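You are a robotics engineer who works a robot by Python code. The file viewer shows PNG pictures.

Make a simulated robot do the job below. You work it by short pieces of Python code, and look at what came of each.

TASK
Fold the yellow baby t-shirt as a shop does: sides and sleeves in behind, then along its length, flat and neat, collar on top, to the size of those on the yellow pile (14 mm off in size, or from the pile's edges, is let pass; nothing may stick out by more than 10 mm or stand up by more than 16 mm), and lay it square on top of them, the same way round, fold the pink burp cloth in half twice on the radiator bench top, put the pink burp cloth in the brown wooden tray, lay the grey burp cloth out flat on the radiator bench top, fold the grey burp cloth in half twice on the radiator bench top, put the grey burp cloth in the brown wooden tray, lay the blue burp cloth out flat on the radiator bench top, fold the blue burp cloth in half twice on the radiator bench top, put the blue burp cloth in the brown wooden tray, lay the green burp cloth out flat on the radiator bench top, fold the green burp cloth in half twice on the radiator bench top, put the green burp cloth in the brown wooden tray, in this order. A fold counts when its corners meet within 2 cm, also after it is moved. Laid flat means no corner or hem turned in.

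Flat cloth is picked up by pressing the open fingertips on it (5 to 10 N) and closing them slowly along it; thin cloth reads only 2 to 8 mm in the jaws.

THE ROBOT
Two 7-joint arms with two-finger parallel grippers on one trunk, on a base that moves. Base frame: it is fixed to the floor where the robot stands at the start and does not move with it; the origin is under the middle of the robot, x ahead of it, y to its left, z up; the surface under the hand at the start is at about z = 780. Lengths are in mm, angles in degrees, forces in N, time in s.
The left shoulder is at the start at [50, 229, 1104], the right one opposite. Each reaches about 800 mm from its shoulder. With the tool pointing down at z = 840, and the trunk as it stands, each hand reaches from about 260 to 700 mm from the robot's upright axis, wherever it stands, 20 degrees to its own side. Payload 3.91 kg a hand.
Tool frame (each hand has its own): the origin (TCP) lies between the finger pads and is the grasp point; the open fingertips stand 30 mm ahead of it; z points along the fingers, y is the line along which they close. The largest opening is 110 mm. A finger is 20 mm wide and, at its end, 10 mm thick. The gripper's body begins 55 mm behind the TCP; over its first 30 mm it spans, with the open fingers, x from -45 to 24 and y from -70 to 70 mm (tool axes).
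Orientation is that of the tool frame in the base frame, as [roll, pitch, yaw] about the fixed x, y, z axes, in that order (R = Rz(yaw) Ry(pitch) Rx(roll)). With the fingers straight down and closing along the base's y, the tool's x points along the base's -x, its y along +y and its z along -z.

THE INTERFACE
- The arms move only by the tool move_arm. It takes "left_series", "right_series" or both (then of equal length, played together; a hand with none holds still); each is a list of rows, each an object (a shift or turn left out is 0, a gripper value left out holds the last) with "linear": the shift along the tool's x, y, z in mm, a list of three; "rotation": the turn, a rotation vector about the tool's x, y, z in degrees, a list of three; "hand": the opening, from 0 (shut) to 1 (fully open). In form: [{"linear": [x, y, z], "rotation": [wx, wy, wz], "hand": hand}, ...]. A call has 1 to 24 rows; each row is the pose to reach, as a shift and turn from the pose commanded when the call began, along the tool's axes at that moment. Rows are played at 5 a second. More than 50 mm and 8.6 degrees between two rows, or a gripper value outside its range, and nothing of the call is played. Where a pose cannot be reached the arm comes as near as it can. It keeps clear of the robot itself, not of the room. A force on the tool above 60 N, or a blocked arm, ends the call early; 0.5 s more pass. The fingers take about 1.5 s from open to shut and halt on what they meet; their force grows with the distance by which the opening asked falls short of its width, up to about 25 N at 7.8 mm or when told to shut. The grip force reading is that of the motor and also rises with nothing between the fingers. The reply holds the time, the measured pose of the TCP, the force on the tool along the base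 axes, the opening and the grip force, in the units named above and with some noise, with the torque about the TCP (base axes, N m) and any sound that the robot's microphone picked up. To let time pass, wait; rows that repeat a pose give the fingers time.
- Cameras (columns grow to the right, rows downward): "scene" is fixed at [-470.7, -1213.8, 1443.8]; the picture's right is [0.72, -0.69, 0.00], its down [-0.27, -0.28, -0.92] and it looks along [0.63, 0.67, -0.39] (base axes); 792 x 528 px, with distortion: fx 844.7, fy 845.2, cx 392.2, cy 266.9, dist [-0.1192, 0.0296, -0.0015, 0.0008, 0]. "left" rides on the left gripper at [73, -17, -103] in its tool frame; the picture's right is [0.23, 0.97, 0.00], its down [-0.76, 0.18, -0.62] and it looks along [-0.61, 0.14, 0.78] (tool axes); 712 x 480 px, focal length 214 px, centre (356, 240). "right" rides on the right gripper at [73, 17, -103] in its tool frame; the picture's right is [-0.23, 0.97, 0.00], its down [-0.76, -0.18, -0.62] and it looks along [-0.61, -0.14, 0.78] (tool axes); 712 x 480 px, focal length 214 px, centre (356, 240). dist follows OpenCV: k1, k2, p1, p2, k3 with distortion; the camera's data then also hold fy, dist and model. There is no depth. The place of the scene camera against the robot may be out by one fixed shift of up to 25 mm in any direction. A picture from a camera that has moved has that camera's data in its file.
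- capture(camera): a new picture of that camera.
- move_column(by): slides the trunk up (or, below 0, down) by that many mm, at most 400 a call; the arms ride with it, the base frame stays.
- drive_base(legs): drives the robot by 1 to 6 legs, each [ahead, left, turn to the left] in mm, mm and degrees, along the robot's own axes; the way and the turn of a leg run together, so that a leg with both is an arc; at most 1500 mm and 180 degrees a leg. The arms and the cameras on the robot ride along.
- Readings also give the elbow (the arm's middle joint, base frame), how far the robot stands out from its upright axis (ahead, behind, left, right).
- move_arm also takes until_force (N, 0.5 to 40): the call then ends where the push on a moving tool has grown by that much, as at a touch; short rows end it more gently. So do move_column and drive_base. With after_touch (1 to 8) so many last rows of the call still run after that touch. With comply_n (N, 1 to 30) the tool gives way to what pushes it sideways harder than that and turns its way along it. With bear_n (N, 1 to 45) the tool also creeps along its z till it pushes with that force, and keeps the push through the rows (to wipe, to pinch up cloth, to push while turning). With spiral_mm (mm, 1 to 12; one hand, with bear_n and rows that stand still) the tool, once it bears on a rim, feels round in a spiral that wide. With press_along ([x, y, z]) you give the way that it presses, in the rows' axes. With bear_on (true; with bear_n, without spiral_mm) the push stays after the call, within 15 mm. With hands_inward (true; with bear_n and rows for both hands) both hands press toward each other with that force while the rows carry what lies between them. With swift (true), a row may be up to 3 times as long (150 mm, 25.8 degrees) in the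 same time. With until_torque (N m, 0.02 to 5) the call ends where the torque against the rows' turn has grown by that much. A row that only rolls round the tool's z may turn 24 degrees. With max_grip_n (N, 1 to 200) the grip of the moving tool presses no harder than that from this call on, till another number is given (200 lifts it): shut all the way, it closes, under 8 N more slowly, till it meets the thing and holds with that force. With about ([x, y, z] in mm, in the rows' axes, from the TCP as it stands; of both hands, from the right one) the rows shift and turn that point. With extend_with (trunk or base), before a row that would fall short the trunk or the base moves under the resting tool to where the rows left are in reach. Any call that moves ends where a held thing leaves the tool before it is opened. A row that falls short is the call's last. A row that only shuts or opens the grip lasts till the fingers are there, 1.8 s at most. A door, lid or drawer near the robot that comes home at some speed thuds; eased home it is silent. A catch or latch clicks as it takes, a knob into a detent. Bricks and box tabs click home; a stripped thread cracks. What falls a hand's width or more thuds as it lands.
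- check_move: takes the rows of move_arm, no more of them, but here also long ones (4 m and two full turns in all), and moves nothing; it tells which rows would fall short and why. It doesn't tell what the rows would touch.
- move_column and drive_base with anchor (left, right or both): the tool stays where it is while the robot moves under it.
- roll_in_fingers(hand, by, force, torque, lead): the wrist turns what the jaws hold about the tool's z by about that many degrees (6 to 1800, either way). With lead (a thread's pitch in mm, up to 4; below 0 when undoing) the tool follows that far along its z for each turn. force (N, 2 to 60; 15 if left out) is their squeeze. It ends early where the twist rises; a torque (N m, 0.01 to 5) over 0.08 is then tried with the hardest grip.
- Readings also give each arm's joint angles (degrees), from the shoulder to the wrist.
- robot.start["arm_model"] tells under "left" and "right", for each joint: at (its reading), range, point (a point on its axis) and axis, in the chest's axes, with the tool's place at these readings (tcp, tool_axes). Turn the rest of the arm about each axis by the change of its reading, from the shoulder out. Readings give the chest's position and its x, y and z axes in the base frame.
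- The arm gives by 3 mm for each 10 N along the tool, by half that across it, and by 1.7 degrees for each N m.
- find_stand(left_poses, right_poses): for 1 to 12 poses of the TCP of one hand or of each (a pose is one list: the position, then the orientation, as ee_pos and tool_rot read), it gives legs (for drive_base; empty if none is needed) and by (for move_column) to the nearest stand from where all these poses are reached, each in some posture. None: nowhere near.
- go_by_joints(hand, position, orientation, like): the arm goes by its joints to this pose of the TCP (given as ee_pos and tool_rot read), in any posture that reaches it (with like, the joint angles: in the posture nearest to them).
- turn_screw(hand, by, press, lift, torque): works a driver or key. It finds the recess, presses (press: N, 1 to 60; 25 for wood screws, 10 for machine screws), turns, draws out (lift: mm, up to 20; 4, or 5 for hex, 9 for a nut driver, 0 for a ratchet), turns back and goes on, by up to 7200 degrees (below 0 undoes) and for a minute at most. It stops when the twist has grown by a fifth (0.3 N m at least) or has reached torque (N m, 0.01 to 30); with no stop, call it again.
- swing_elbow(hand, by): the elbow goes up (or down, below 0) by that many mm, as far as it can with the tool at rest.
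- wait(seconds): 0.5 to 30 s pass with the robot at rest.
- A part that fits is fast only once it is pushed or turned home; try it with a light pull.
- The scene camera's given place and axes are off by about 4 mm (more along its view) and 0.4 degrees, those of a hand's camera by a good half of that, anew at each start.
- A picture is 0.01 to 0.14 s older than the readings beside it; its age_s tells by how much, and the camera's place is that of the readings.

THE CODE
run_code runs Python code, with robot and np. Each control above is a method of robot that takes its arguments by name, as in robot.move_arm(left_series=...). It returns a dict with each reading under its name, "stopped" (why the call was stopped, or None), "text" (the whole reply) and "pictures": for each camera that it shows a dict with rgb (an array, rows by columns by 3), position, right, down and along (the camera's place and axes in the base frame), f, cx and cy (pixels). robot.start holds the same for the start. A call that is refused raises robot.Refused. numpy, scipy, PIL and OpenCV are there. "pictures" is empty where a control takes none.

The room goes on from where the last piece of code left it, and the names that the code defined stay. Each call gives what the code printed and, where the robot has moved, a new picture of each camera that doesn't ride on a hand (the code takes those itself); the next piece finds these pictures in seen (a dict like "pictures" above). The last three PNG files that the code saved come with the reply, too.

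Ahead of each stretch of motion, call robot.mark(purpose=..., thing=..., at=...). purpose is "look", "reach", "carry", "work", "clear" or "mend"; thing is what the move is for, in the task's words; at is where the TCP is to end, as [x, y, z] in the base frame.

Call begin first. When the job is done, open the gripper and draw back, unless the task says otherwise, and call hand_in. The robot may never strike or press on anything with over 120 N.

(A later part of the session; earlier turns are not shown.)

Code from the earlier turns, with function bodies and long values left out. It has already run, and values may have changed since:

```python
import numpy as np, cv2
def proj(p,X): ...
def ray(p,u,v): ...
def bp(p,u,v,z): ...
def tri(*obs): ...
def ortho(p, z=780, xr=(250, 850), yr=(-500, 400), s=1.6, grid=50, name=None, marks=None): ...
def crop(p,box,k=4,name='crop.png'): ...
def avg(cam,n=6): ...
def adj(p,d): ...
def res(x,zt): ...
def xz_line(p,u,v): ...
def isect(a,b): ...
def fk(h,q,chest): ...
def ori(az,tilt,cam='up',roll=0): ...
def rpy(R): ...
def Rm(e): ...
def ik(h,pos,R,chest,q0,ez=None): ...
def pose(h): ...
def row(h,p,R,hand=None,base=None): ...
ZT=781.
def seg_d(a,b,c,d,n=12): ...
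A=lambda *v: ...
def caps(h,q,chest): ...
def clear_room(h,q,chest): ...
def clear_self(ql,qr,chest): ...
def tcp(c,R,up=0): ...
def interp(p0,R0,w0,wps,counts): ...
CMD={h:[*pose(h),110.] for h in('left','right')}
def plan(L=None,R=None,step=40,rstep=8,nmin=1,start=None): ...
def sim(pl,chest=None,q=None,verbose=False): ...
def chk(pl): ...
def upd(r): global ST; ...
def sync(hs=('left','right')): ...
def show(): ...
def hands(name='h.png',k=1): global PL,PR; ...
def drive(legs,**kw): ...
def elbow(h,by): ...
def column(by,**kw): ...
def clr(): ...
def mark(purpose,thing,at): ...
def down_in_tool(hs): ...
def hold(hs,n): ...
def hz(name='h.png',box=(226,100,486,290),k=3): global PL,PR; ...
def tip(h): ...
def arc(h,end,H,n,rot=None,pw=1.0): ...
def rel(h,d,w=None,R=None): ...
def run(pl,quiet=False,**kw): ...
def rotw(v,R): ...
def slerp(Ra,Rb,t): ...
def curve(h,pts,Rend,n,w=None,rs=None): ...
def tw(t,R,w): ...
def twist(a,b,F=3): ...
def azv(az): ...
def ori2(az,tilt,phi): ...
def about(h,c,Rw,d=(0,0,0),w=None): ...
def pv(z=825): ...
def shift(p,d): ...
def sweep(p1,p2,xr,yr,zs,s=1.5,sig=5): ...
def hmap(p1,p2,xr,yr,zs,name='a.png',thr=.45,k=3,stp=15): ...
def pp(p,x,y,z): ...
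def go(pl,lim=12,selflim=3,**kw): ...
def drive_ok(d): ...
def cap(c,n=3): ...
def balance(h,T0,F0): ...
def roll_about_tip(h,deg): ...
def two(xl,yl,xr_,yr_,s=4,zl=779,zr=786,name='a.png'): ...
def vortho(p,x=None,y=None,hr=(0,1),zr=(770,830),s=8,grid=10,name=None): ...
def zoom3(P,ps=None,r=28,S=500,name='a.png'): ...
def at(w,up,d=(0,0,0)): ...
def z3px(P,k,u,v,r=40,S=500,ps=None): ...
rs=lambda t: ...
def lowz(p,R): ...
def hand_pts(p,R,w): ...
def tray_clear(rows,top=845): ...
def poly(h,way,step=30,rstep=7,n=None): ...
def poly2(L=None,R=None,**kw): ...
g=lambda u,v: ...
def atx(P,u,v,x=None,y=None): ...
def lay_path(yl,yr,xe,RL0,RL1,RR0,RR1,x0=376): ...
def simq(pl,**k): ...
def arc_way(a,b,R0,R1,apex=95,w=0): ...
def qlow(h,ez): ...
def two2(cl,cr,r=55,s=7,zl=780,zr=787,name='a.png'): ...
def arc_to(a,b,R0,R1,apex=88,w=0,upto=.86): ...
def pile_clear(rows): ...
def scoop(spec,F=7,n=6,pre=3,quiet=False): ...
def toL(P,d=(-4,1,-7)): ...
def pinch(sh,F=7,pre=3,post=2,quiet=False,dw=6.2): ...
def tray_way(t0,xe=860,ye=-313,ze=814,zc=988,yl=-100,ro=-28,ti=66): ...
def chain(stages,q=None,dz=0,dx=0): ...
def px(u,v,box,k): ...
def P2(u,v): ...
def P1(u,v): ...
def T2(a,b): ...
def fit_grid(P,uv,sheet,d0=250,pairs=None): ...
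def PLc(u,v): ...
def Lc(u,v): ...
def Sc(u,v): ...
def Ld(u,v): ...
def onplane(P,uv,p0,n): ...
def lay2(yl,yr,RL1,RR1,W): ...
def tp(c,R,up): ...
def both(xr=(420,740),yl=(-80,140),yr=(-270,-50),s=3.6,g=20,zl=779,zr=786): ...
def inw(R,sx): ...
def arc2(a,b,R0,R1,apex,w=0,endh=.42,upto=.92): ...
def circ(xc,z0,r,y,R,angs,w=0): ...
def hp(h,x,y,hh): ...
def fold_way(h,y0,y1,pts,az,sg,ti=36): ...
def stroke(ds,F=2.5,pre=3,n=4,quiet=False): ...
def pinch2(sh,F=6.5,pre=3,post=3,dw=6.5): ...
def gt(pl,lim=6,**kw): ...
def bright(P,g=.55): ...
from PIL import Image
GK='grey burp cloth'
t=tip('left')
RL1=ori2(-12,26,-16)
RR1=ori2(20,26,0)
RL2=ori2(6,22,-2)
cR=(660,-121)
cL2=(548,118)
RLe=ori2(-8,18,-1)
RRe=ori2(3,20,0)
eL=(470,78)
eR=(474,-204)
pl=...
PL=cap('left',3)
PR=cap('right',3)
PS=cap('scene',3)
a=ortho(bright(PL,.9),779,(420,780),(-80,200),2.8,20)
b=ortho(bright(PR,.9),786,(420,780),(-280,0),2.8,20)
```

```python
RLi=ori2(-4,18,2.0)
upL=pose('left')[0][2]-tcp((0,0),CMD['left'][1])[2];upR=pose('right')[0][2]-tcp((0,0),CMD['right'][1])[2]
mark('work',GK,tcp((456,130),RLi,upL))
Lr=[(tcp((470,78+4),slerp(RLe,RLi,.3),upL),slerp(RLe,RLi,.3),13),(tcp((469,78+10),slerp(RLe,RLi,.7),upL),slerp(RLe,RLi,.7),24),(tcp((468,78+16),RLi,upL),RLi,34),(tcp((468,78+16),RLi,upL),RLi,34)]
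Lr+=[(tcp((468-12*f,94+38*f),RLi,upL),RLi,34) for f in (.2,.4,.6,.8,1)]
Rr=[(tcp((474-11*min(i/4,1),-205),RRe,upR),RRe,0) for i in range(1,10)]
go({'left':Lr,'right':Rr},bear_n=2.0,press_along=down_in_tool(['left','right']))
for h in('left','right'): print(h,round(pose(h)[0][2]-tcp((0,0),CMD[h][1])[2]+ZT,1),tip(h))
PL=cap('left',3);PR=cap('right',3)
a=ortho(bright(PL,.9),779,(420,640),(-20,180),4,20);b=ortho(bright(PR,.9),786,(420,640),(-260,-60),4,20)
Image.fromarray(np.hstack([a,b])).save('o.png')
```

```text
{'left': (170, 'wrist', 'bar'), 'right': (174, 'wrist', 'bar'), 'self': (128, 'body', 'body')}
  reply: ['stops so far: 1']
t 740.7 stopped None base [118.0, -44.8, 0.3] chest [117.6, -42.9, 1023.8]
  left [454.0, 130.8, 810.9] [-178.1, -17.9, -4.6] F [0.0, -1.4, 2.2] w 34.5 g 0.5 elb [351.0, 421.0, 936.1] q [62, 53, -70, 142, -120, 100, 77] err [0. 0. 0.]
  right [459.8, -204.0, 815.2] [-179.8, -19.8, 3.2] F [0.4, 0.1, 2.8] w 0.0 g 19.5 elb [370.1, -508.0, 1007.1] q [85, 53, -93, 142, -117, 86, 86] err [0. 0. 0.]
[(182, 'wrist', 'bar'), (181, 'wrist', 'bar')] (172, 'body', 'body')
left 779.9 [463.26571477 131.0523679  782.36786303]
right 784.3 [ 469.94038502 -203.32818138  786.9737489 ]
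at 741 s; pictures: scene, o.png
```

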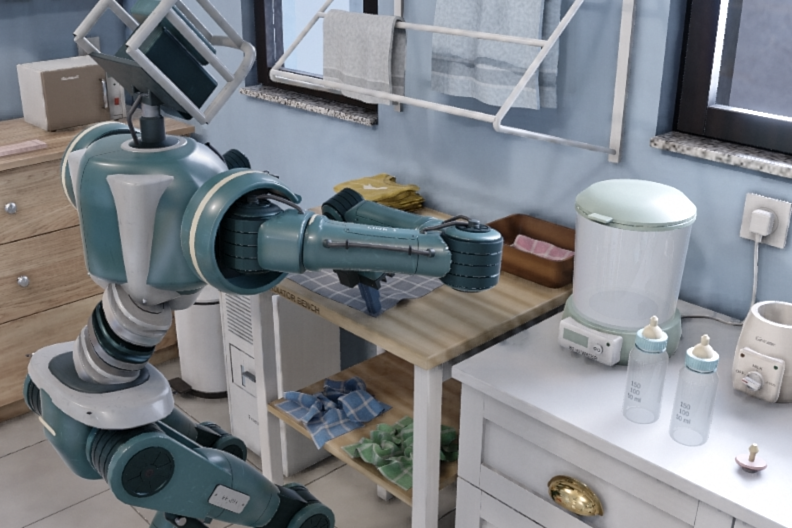

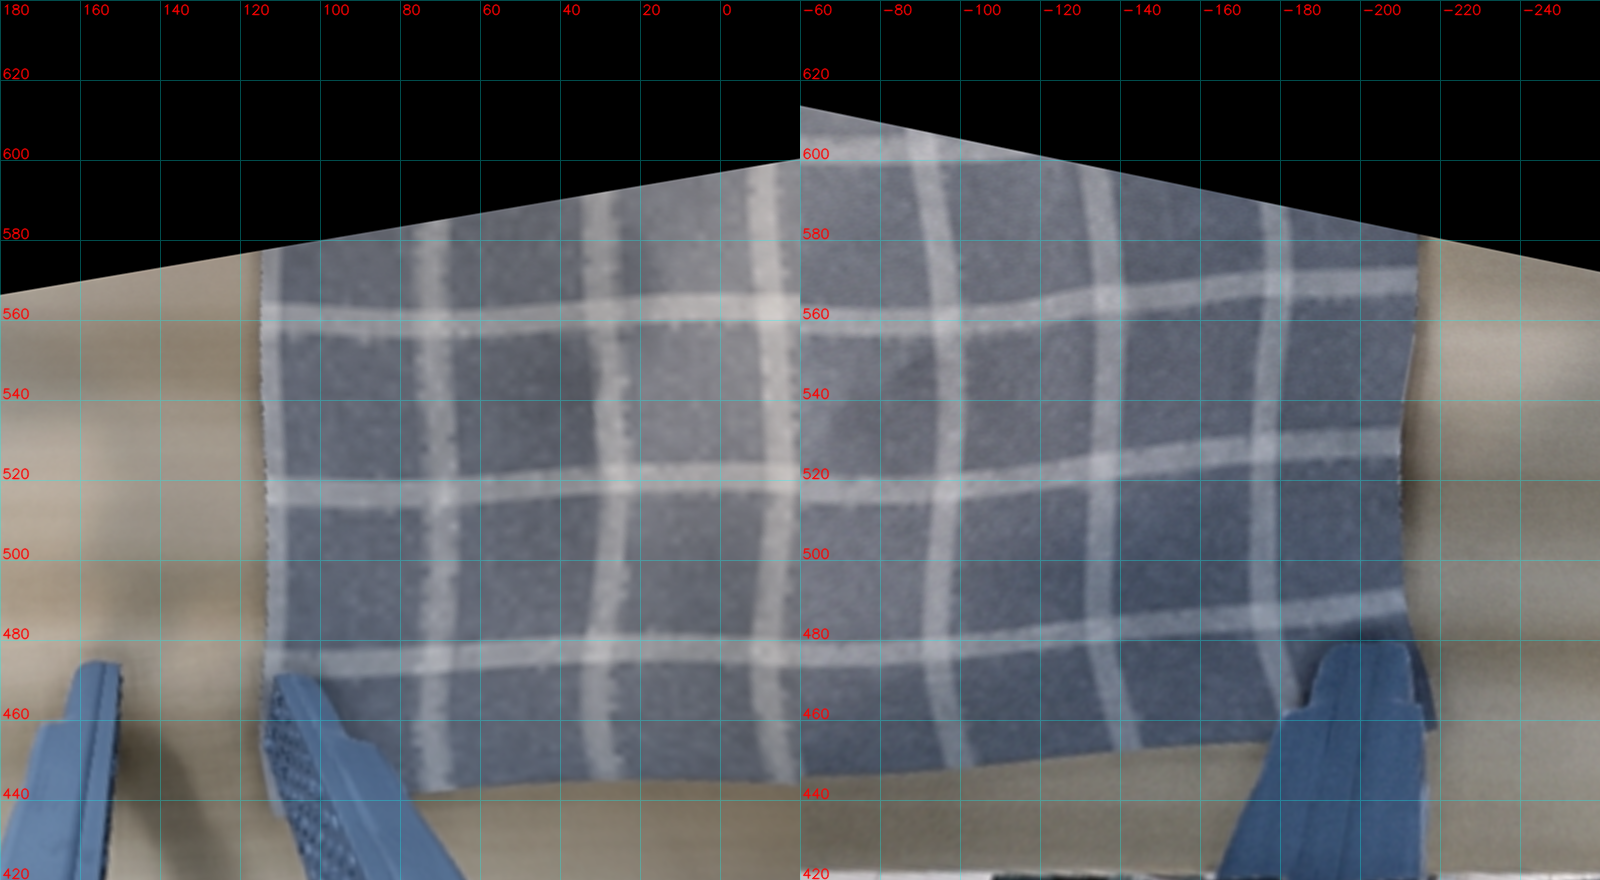

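```python
tl,tr=tip('left'),tip('right')
RLh=ori2(-50,36,-2);RRh=ori2(55,38,2)
mark('reach',GK,A(620,110,870)-30*RLh[:,2])
pl=poly2(L=[(tl+A(4,2,22),ori2(-8,20,1),32),(A(540,125,860),ori2(-28,30,0),30),(A(615,110,868),RLh,30)],R=[(tr+A(4,0,22),ori2(6,21,0),0),(A(545,-208,866),ori2(30,30,1),20),(A(620,-200,875),RRh,30)],step=30)
go(pl)
PL=cap('left',3);PR=cap('right',3)
a=ortho(bright(PL,.9),779,(420,760),(-260,160),2.1,20);b=ortho(bright(PR,.9),786,(420,760),(-260,160),2.1,20)
Image.fromarray(np.hstack([a,b])).save('o.png')
Image.fromarray(np.hstack([PL['rgb'],PR['rgb']])).save('h.png')
```

```text
{'left': (45, 'wrist', 'lstrut'), 'right': (40, 'wrist', 'bar'), 'self': (183, 'body', 'body')}
  reply: ['stops so far: 1']
t 743.5 stopped None base [118.0, -44.8, 0.3] chest [118.0, -42.8, 1025.2]
  left [605.0, 124.5, 892.1] [177.7, -36.0, -48.3] F [-0.4, -0.4, -0.3] w 31.5 g 0.1 elb [347.9, 430.1, 958.1] q [67, 55, -57, 113, -98, 71, 4] err [ 0.7  0.4 -0.2]
  right [609.7, -216.1, 897.0] [-177.4, -37.8, 53.2] F [-0.3, -0.6, -0.6] w 30.2 g 0.1 elb [339.9, -529.9, 1016.0] q [86, 60, -81, 110, -85, 58, -5] err [-0.4 -0.5 -1.6]
[(45, 'wrist', 'lstrut'), (40, 'wrist', 'bar')] (277, 'fing', 'fing')
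at 744 s; pictures: scene, o.png, h.png
```

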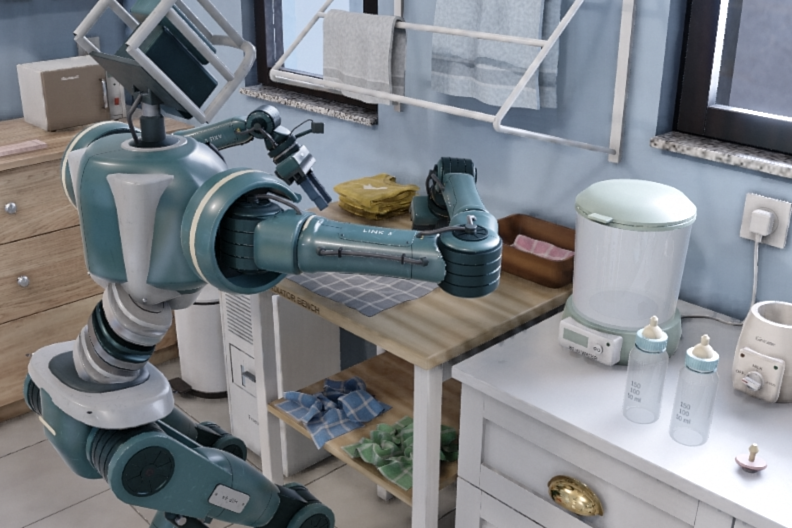

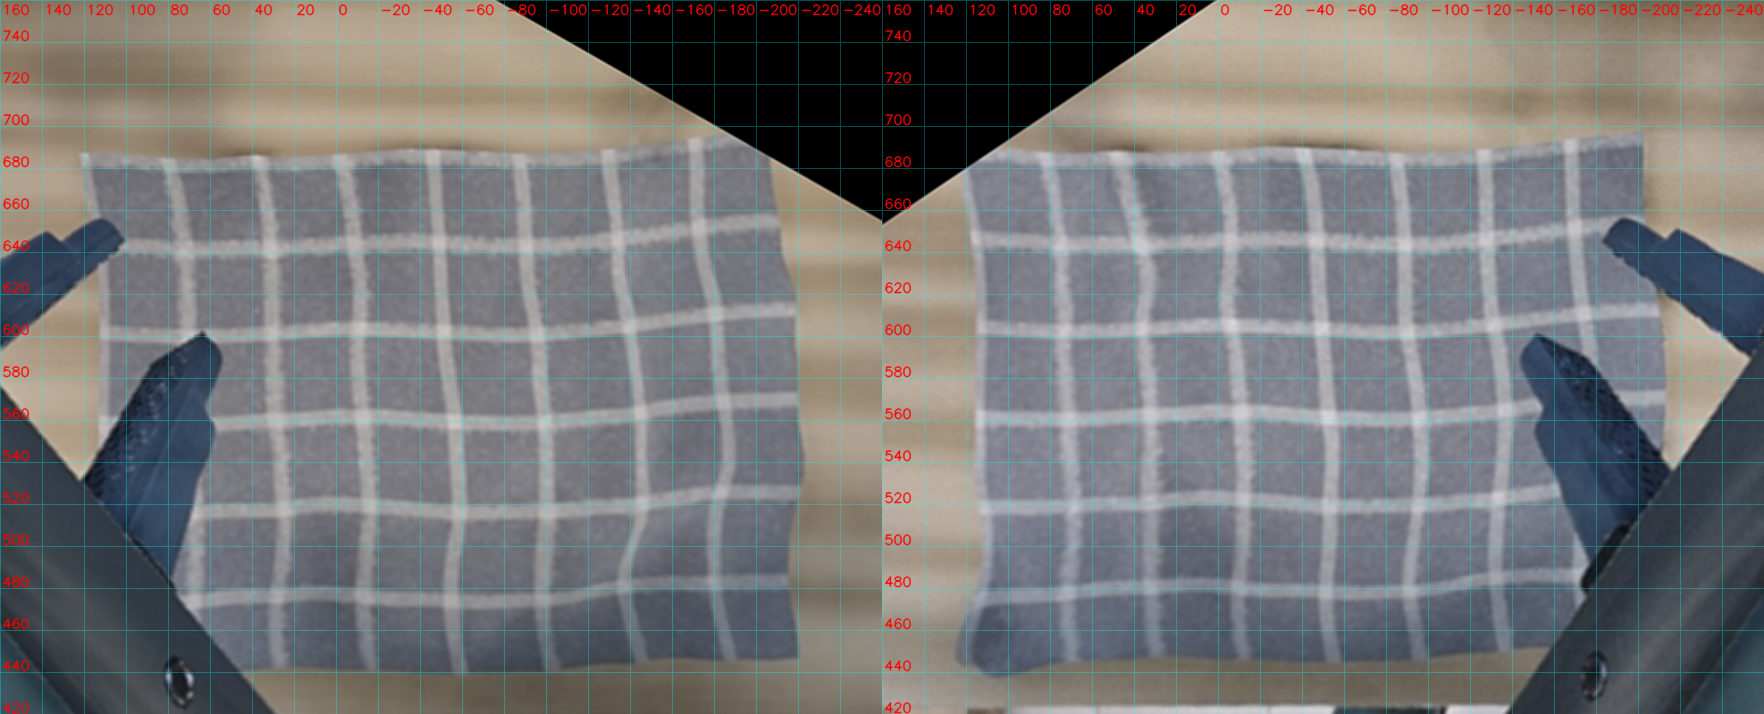

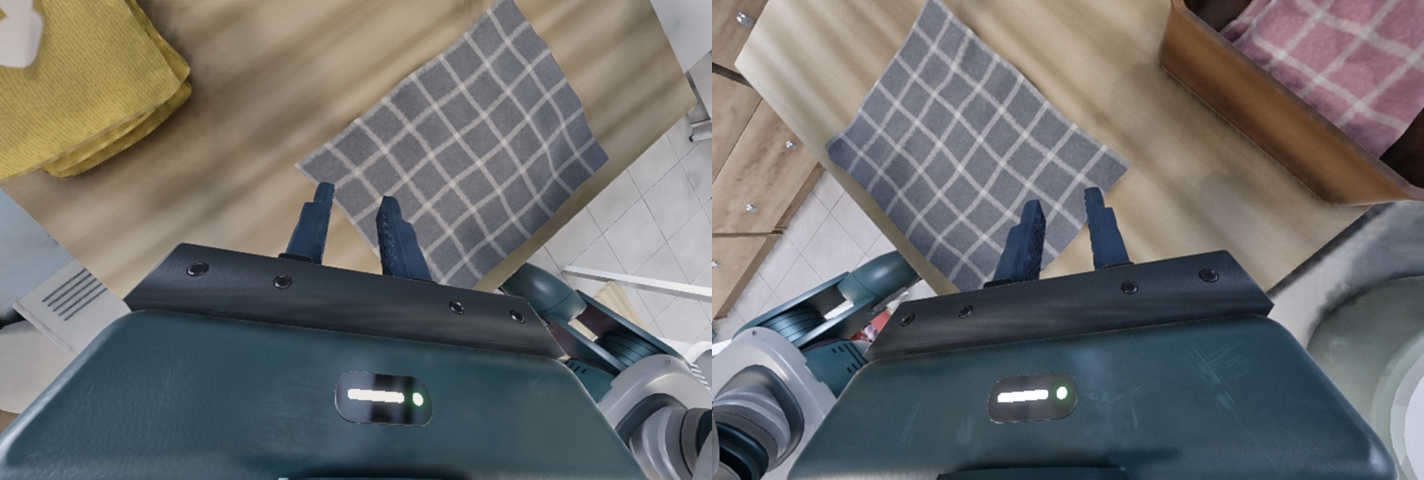

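```python
PR=cap('right',10);PS=cap('scene',6)
u,v=proj(PR,A(450,108,786)).round().astype(int);a=cv2.resize(bright(PR,.8)['rgb'][v-28:v+28,u-28:u+28],(672,672),interpolation=cv2.INTER_CUBIC)
u,v=proj(PS,A(450,108,781)).round().astype(int);b=cv2.resize(PS['rgb'][v-28:v+28,u-28:u+28],(672,672),interpolation=cv2.INTER_CUBIC)
Image.fromarray(np.hstack([a,b])).save('o.png')
```

```text
at 744 s; pictures: o.png
```

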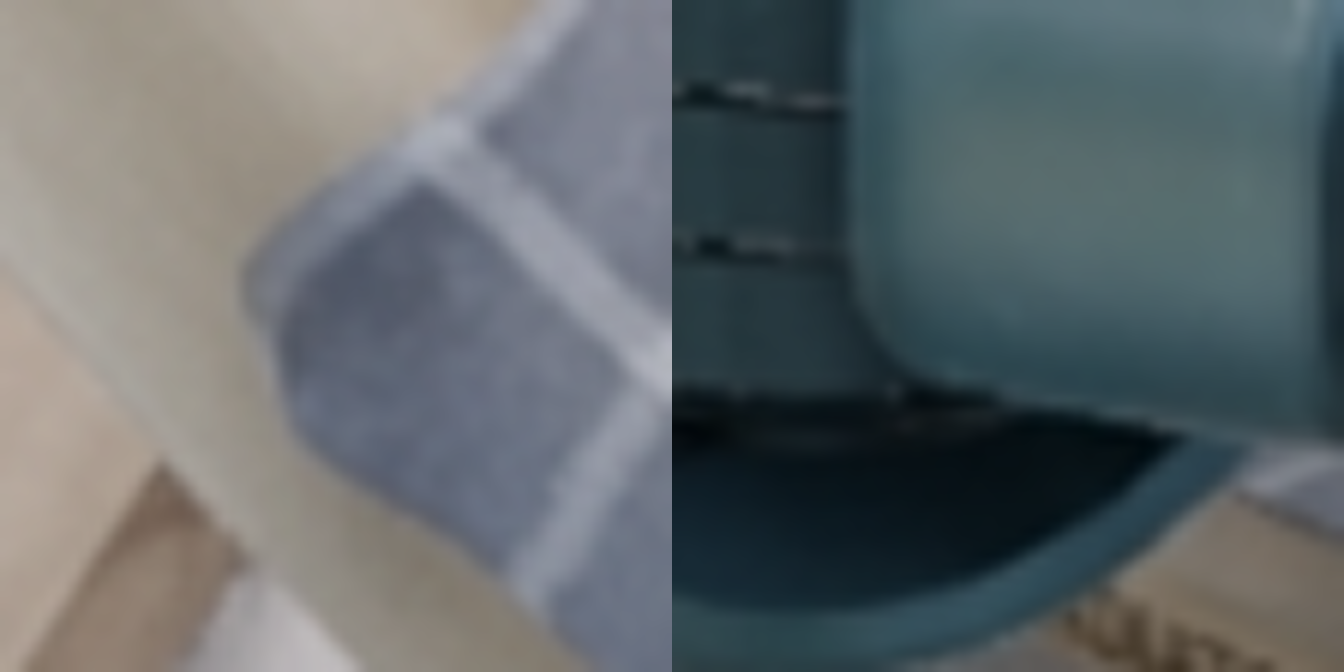

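```python
PRa=PR
RL=ori2(-86,32,-2.5);RR=ori2(88,38,2.5)
mark('reach',GK,tcp((676,110),RL,35))
pl=poly2(L=[(tp((672,112),RL,40),RL,30)],R=[(tp((685,-192),RR,44),RR,30)],step=28)
print(pile_clear(pl['left']))
gt(pl)
PL=cap('left',10);PR=cap('right',10)
def zoom(P,X,r=28,k=12,g=.8):
    u,v=proj(P,np.asarray(X,float)).round().astype(int);im=np.pad(bright(P,g)['rgb'],((r,r),(r,r),(0,0)));u=np.clip(u,0,im.shape[1]-2*r);v=np.clip(v,0,im.shape[0]-2*r)
    return cv2.resize(im[v:v+2*r,u:u+2*r],None,fx=k,fy=k,interpolation=cv2.INTER_CUBIC)
Image.fromarray(np.hstack([zoom(PL,(450,108,779),42,8),zoom(PR,(450,108,786))])).save('o.png')
Image.fromarray(np.hstack([PL['rgb'],PR['rgb']])).save('h.png')
```

```text
38.2
tray (np.float64(36.7), 5, [754.0, -276.0, 866.0])
{'left': (35, 'wrist', 'lstrut'), 'right': (41, 'wrist', 'bar'), 'self': (259, 'fing', 'fing')}
  reply: ['stops so far: 1']
t 745.2 stopped None base [118.0, -44.8, 0.3] chest [117.8, -42.8, 1025.2]
  left [672.2, 122.3, 850.1] [176.8, -32.2, -84.2] F [0.0, -0.5, -0.1] w 31.5 g 0.1 elb [412.9, 361.0, 949.1] q [70, 37, -60, 75, -83, 86, -52] err [-0.5  1.1 -0.6]
  right [685.5, -205.1, 851.9] [-176.5, -37.8, 85.7] F [-0.5, 0.2, -0.9] w 30.2 g 0.2 elb [417.9, -452.9, 986.0] q [80, 39, -77, 70, -66, 76, -60] err [-0.3 -0.9 -1.6]
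[(36, 'wrist', 'lstrut'), (46, 'wrist', 'rstrut')] (261, 'fing', 'fing')
at 745 s; pictures: scene, o.png, h.png
```

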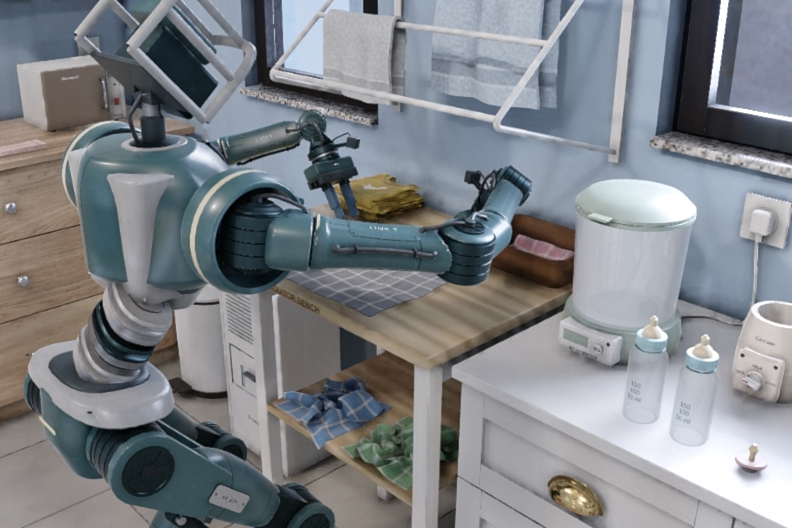

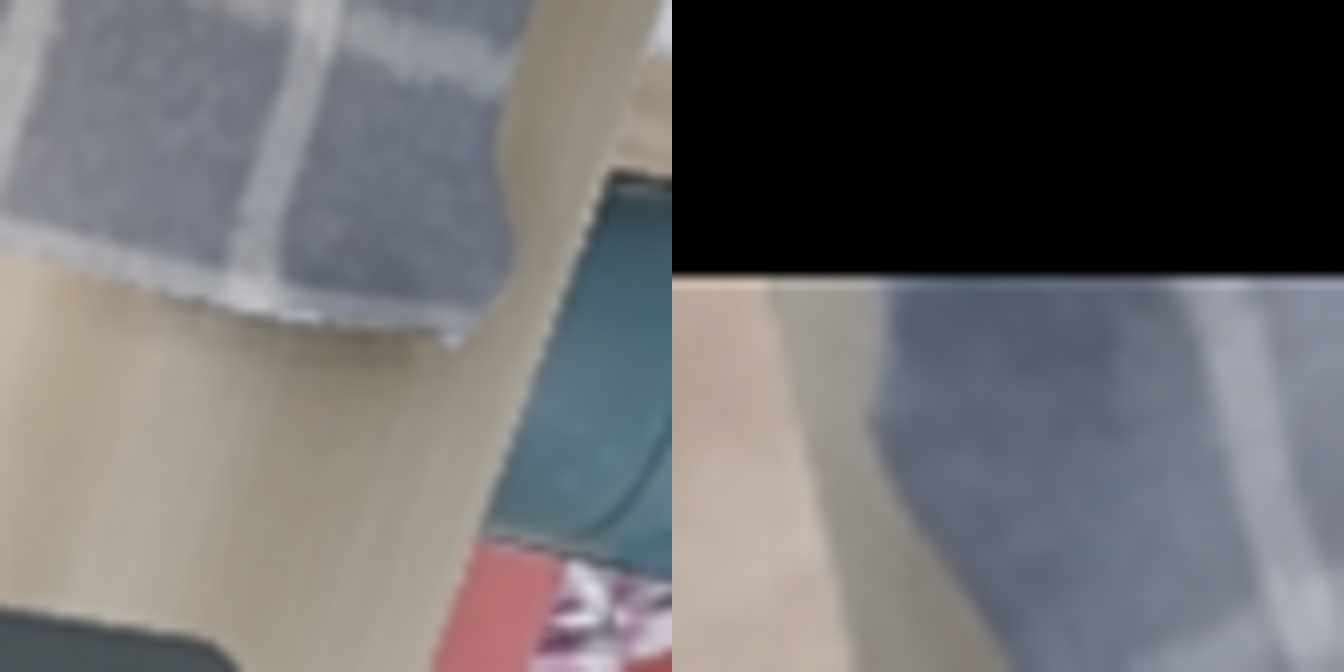

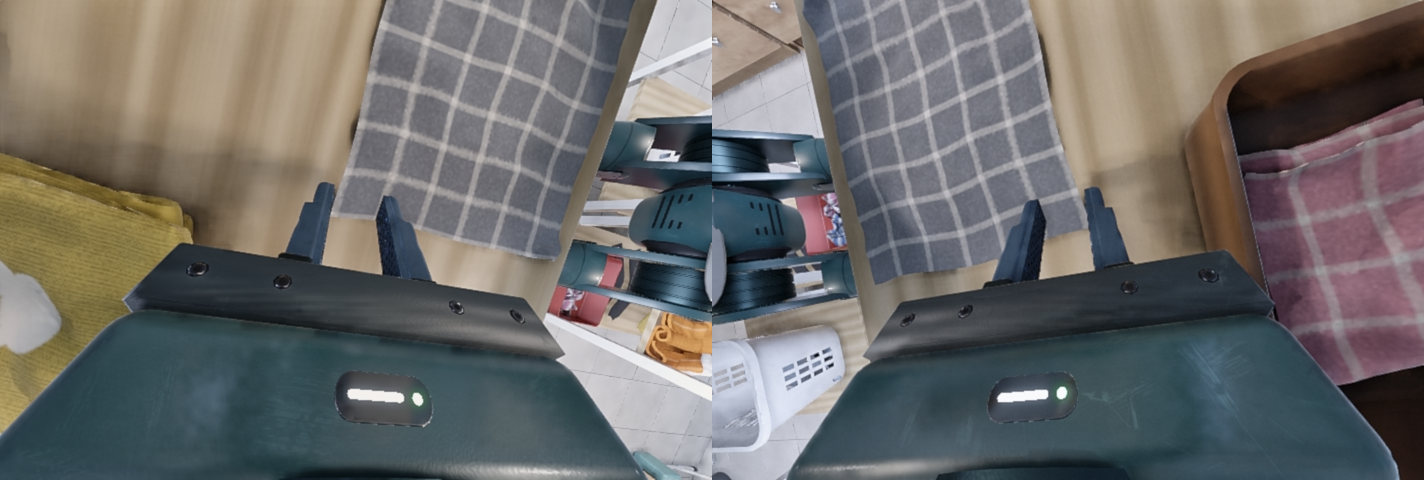

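```python
ul,vl=proj(PL,A(450,108,779)).round();ur,vr=proj(PRa,A(450,108,786)).round()
print(tri((PL,ul-42+455/8-.5,vl-42+346/8-.5),(toL(PRa),ur-28+245/12-.5,vr-28+280/12-.5)))
print(tri((PL,ul-42+515/8-.5,vl-42+265/8-.5),(toL(PRa),ur-28+295/12-.5,vr-28+420/12-.5)))
both((420,720),(0,150),(-250,-100),4,10)
```

```text
(array([451.1, 105.2, 792.9]), [1.0, 1.0])
(array([443. ,  92.7, 790.8]), [0.8, 0.8])
at 745 s; pictures: o.png
```

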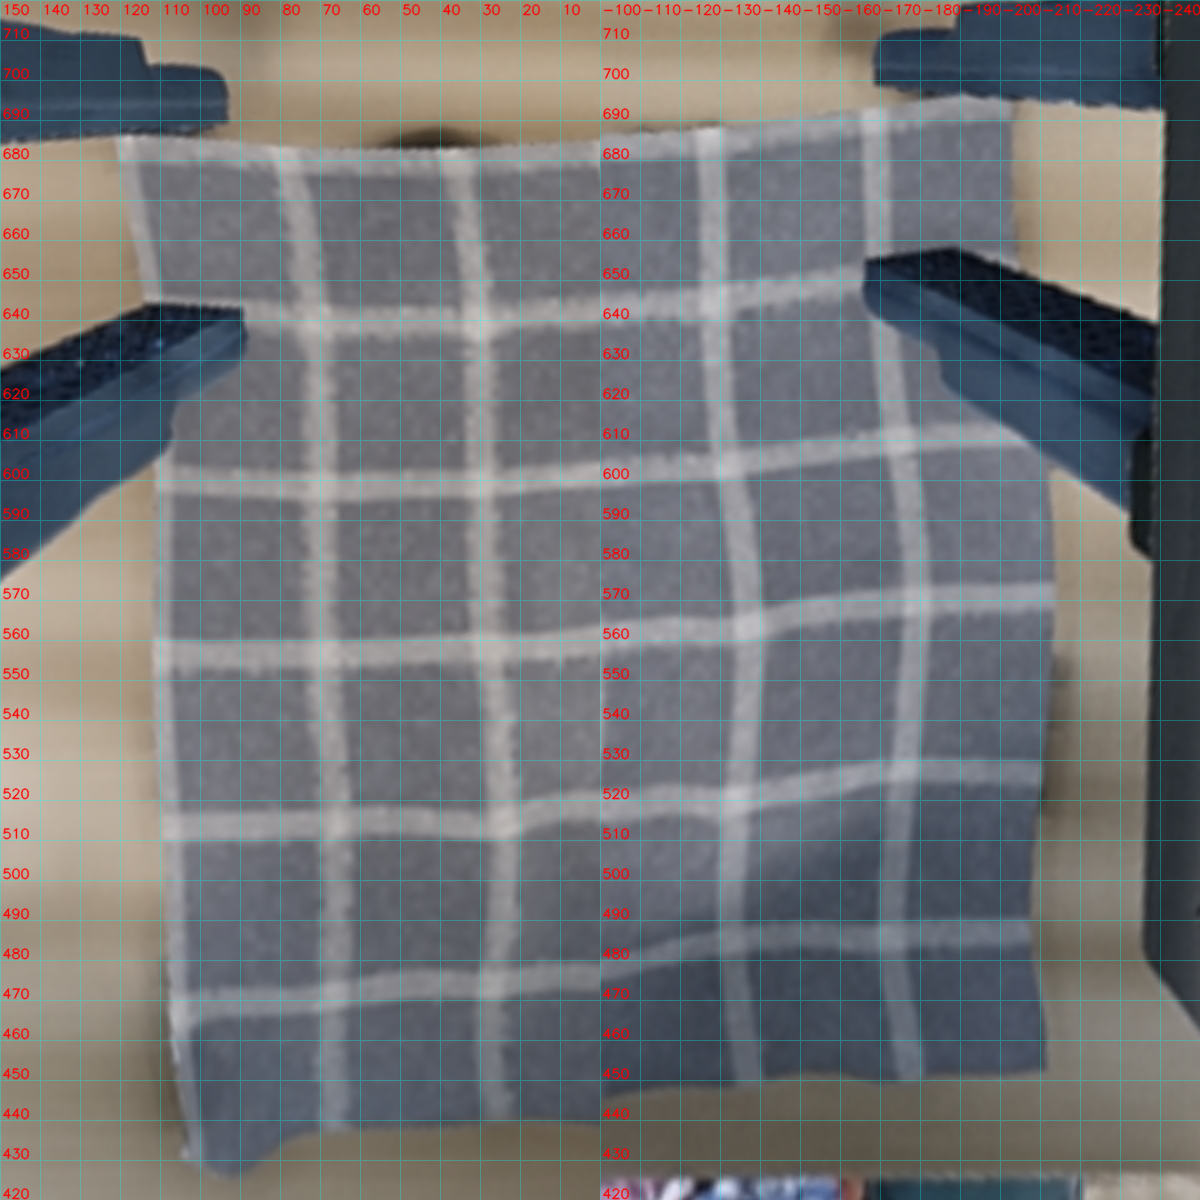

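```python
RLi=ori2(-52,38,0)
cR=(685,-189)
mark('work',GK,tcp((436,114),RLi,-2))
pl=poly2(L=[(tp((560,96),RLi,36),ori2(-66,35,0),10),(tp((484,80),RLi,14),RLi,0),(tp((472,83),RLi,1),RLi,0)],R=[(tp((685,-190),RR,30),RR,30),(tp((685,-189.5),RR,18),RR,30),(tp(cR,RR,7),RR,30)],step=28)
gt(pl,quiet=True)
Lp,Rp_=CMD['left'][0].copy(),CMD['right'][0].copy()
d=A(-36,31,0)
pl={'left':[(Lp,RLi,0)]*3+[(Lp+d*f,RLi,0) for f in (.17,.34,.5,.65,.78,.9,1)],'right':[(Rp_,RR,30)]*10}
go(pl,bear_n=3,press_along=down_in_tool(['left','right']))
for h in('left','right'): print(h,round(pose(h)[0][2]-tcp((0,0),CMD[h][1])[2]+ZT,1),tip(h))
t=tip('left')
mark('reach',GK,tcp((640,112),RL,40))
go({'left':poly('left',[(t+A(-2,4,18),RLi,0),(A(470,125,835),ori2(-62,36,-1),14),(A(540,120,845),ori2(-76,34,-2),30)],step=26)})
PL=cap('left',8);PS=cap('scene',4)
Image.fromarray(np.hstack([zoom(PL,(450,105,779),42,8),zoom(PS,(450,108,781))])).save('o2.png')
PR=cap('right',3)
both((420,720),(0,150),(-250,-100),4,10)
```

```text
tray (np.float64(28.5), 7, [756.0, -250.0, 847.0])
{'left': (47, 'wrist', 'lstrut'), 'right': (50, 'wrist', 'rstrut'), 'self': (258, 'fing', 'fing')}
  reply: ['stops so far: 1']
sim 10 rows {'left': (196, 'cam', 'bar', 0), 'lefterr': np.float64(22.5), 'right': (64, 'fore', 'steril', 0), 'righterr': 0, 'self': (302, 'fing', 'fing', 0)}
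check: left hand would fall short: row 5, 6, 7, 8, 9, 10 (row 5: joint 4 at its end (1 is at the shoulder); short by 6.0 mm and 0.0 degrees; the last pose is in reach with the trunk moved by 100.0 mm; with extend_with the robot looks for a place from which the rows are in reach)

Traceback (most recent call last):
  File "code331", line 9, in <module>
    go(pl,bear_n=3,press_along=down_in_tool(['left','right']))
    ~~^^^^^^^^^^^^^^^^^^^^^^^^^^^^^^^^^^^^^^^^^^^^^^^^^^^^^^^^
  File "code57", line 8, in go
    if bad: print(t);raise RuntimeError('not run: %s'%bad)
                     ^^^^^^^^^^^^^^^^^^^^^^^^^^^^^^^^^^^^^
RuntimeError: not run: ['reach']
at 747 s; pictures: scene
```

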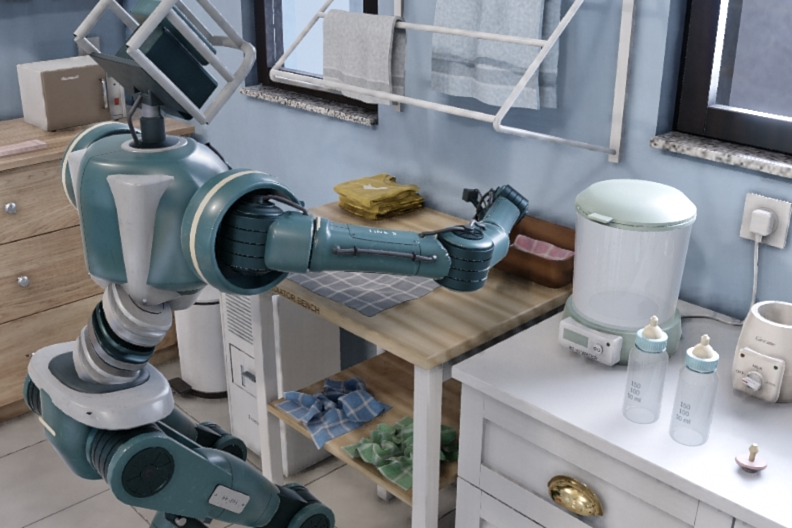

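```python
R1=ori2(-58,24,0)
c0=np.array([472,83.]);dd=np.array([-36,31.])
rows=[]
for f,g in zip((0,0,0,.17,.34,.5,.65,.78,.9,1),(.2,.4,.6,.8,1,1,1,1,1,1)):
    R=slerp(RLi,R1,g);rows.append((tcp(c0+dd*f,R,1),R,0))
pl={'left':rows,'right':[(Rp_,RR,30)]*10}
go(pl,bear_n=3,press_along=down_in_tool(['left','right']))
for h in('left','right'): print(h,round(pose(h)[0][2]-tcp((0,0),CMD[h][1])[2]+ZT,1),tip(h))
t=tip('left')
mark('reach',GK,tcp((640,112),RL,40))
go({'left':poly('left',[(t+A(-2,4,18),R1,0),(A(470,125,835),ori2(-66,28,-1),14),(A(550,120,845),ori2(-80,31,-2),30)],step=26)})
PL=cap('left',8);PS=cap('scene',4)
Image.fromarray(np.hstack([zoom(PL,(450,105,779),42,8),zoom(PS,(450,108,781))])).save('o2.png')
PR=cap('right',3)
both((420,720),(0,150),(-250,-100),4,10)
```

```text
{'left': (169, 'wrist', 'bar'), 'right': (64, 'fore', 'steril'), 'self': (300, 'fing', 'fing')}
  reply: ['stops so far: 1']
t 749.7 stopped None base [118.0, -44.8, 0.3] chest [117.6, -43.0, 1023.6]
  left [433.2, 118.5, 810.7] [179.9, -24.2, -57.6] F [0.0, -0.2, 0.1] w 0.0 g 18.6 elb [286.2, 463.8, 950.8] q [55, 67, -63, 144, -109, 74, 16] err [0. 0. 0.]
  right [685.4, -203.0, 813.9] [-176.7, -37.9, 85.7] F [-1.4, -0.5, 2.6] w 30.0 g 0.1 elb [417.0, -451.0, 972.8] q [78, 39, -80, 69, -65, 72, -63] err [0. 0. 0.]
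[(189, 'wrist', 'bar'), (62, 'fore', 'steril')] (347, 'fing', 'fing')
left 780.1 [439.74521344 108.08867606 783.33643819]
right 785.4 [ 685.05739871 -184.52430751  790.26673084]
{'left': (51, 'wrist', 'lstrut'), 'self': (305, 'fing', 'fing')}
  reply: ['stops so far: 1']
t 751.4 stopped None base [118.0, -44.8, 0.3] chest [117.5, -43.0, 1023.6]
  left [548.9, 134.1, 870.6] [177.5, -30.8, -79.1] F [0.2, -0.2, -0.2] w 30.0 g 0.0 elb [336.1, 437.9, 952.9] q [64, 57, -56, 112, -82, 80, -29] err [ 0.7 -1.3 -0.1]
  right [685.4, -203.0, 813.8] [-176.8, -37.9, 85.7] F [-2.0, -0.5, 4.5] w 30.0 g 0.0 elb [417.0, -451.0, 972.8] q [78, 39, -80, 69, -65, 72, -63] err [ 0.   0.  -0.1]
[(50, 'wrist', 'lstrut'), (62, 'fore', 'steril')] (303, 'fing', 'fing')
at 751 s; pictures: scene, o2.png, o.png
```

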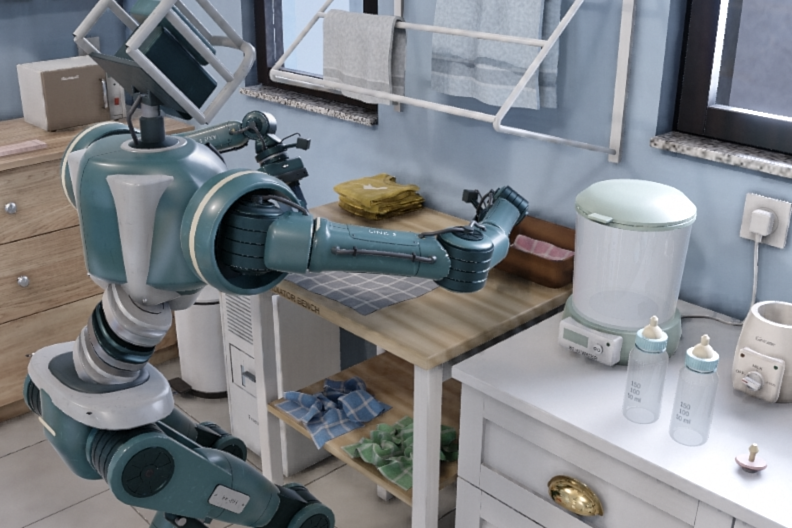

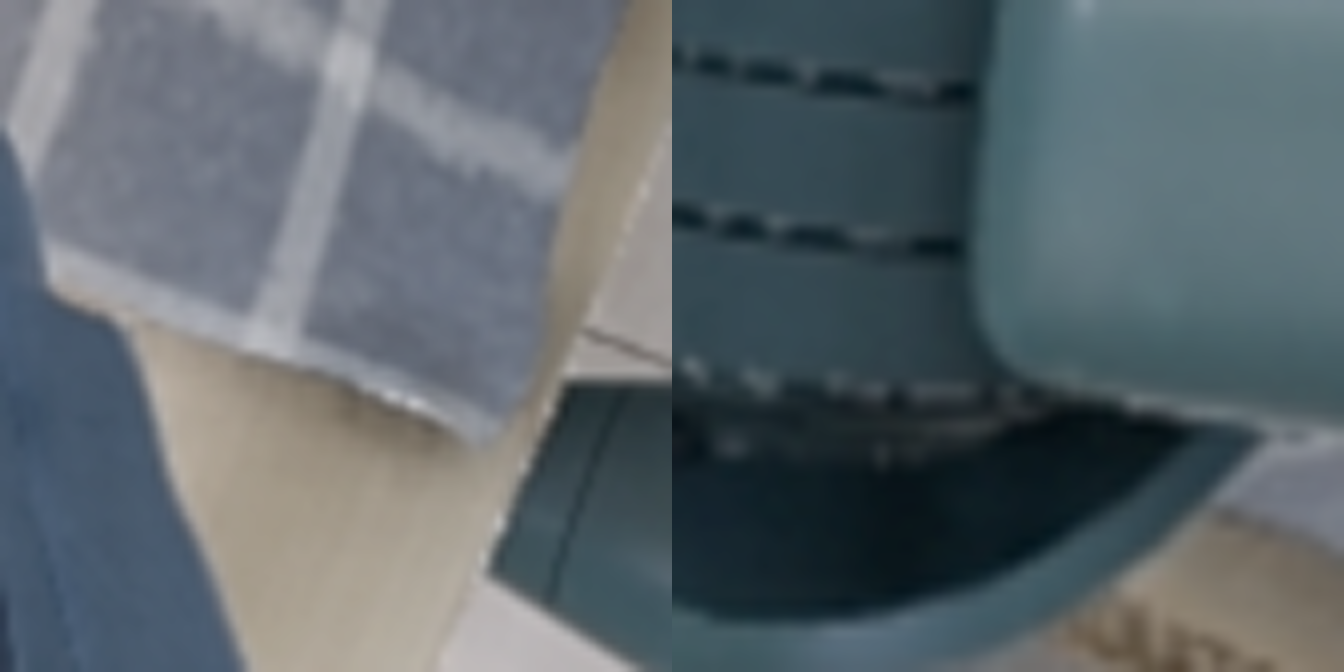

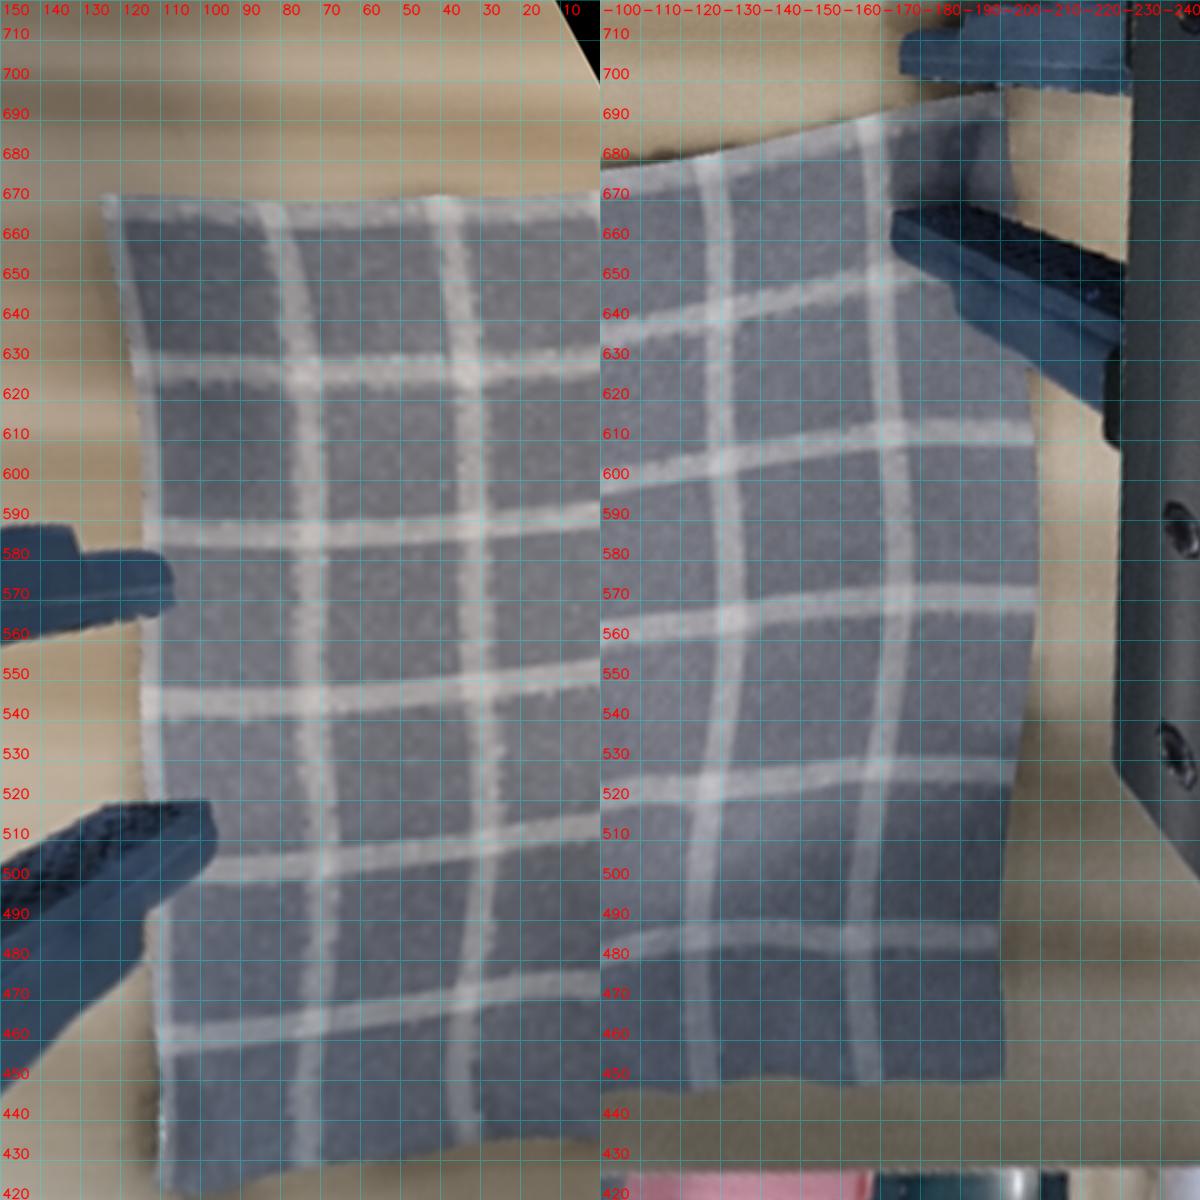

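```python
RL=ori2(-84,32,-2.5);RR=ori2(92,38,2.5)
cL=(661,110);cR=(686,-187)
mark('reach',GK,tcp(cL,RL,-3))
pl=poly2(L=[(tp((620,113),RL,50),RL,28),(tp(cL,RL,24),RL,28)],R=[(tp((685.5,-188),RR,28),slerp(CMD['right'][1],RR,.6),29),(tp(cR,RR,31),RR,28)],step=16)
gt(pl)
PL=cap('left',4);PR=cap('right',4)
both((420,720),(0,150),(-250,-100),4,10)
Image.fromarray(np.hstack([PL['rgb'],PR['rgb']])).save('h.png')
```

```text
tray (np.float64(24.7), 7, [761.0, -266.0, 853.0])
{'left': (40, 'wrist', 'lstrut'), 'right': (57, 'wrist', 'rstrut'), 'self': (253, 'fing', 'fing')}
  reply: ['stops so far: 1']
t 753.5 stopped None base [118.0, -44.8, 0.3] chest [117.9, -43.0, 1023.6]
  left [661.5, 118.2, 833.6] [177.1, -31.7, -82.7] F [-0.2, -0.5, -0.4] w 30.0 g 0.2 elb [404.0, 368.0, 936.9] q [68, 39, -59, 80, -85, 83, -48] err [ 0.2 -1.  -1.1]
  right [687.4, -198.4, 837.8] [-176.8, -37.9, 90.2] F [-0.5, -0.1, -0.9] w 27.2 g 0.0 elb [426.1, -440.9, 982.9] q [80, 37, -79, 66, -64, 77, -66] err [0. 0. 0.]
[(55, 'wrist', 'lstrut'), (59, 'wrist', 'rstrut')] (251, 'fing', 'fing')
at 754 s; pictures: scene, o.png, h.png
```

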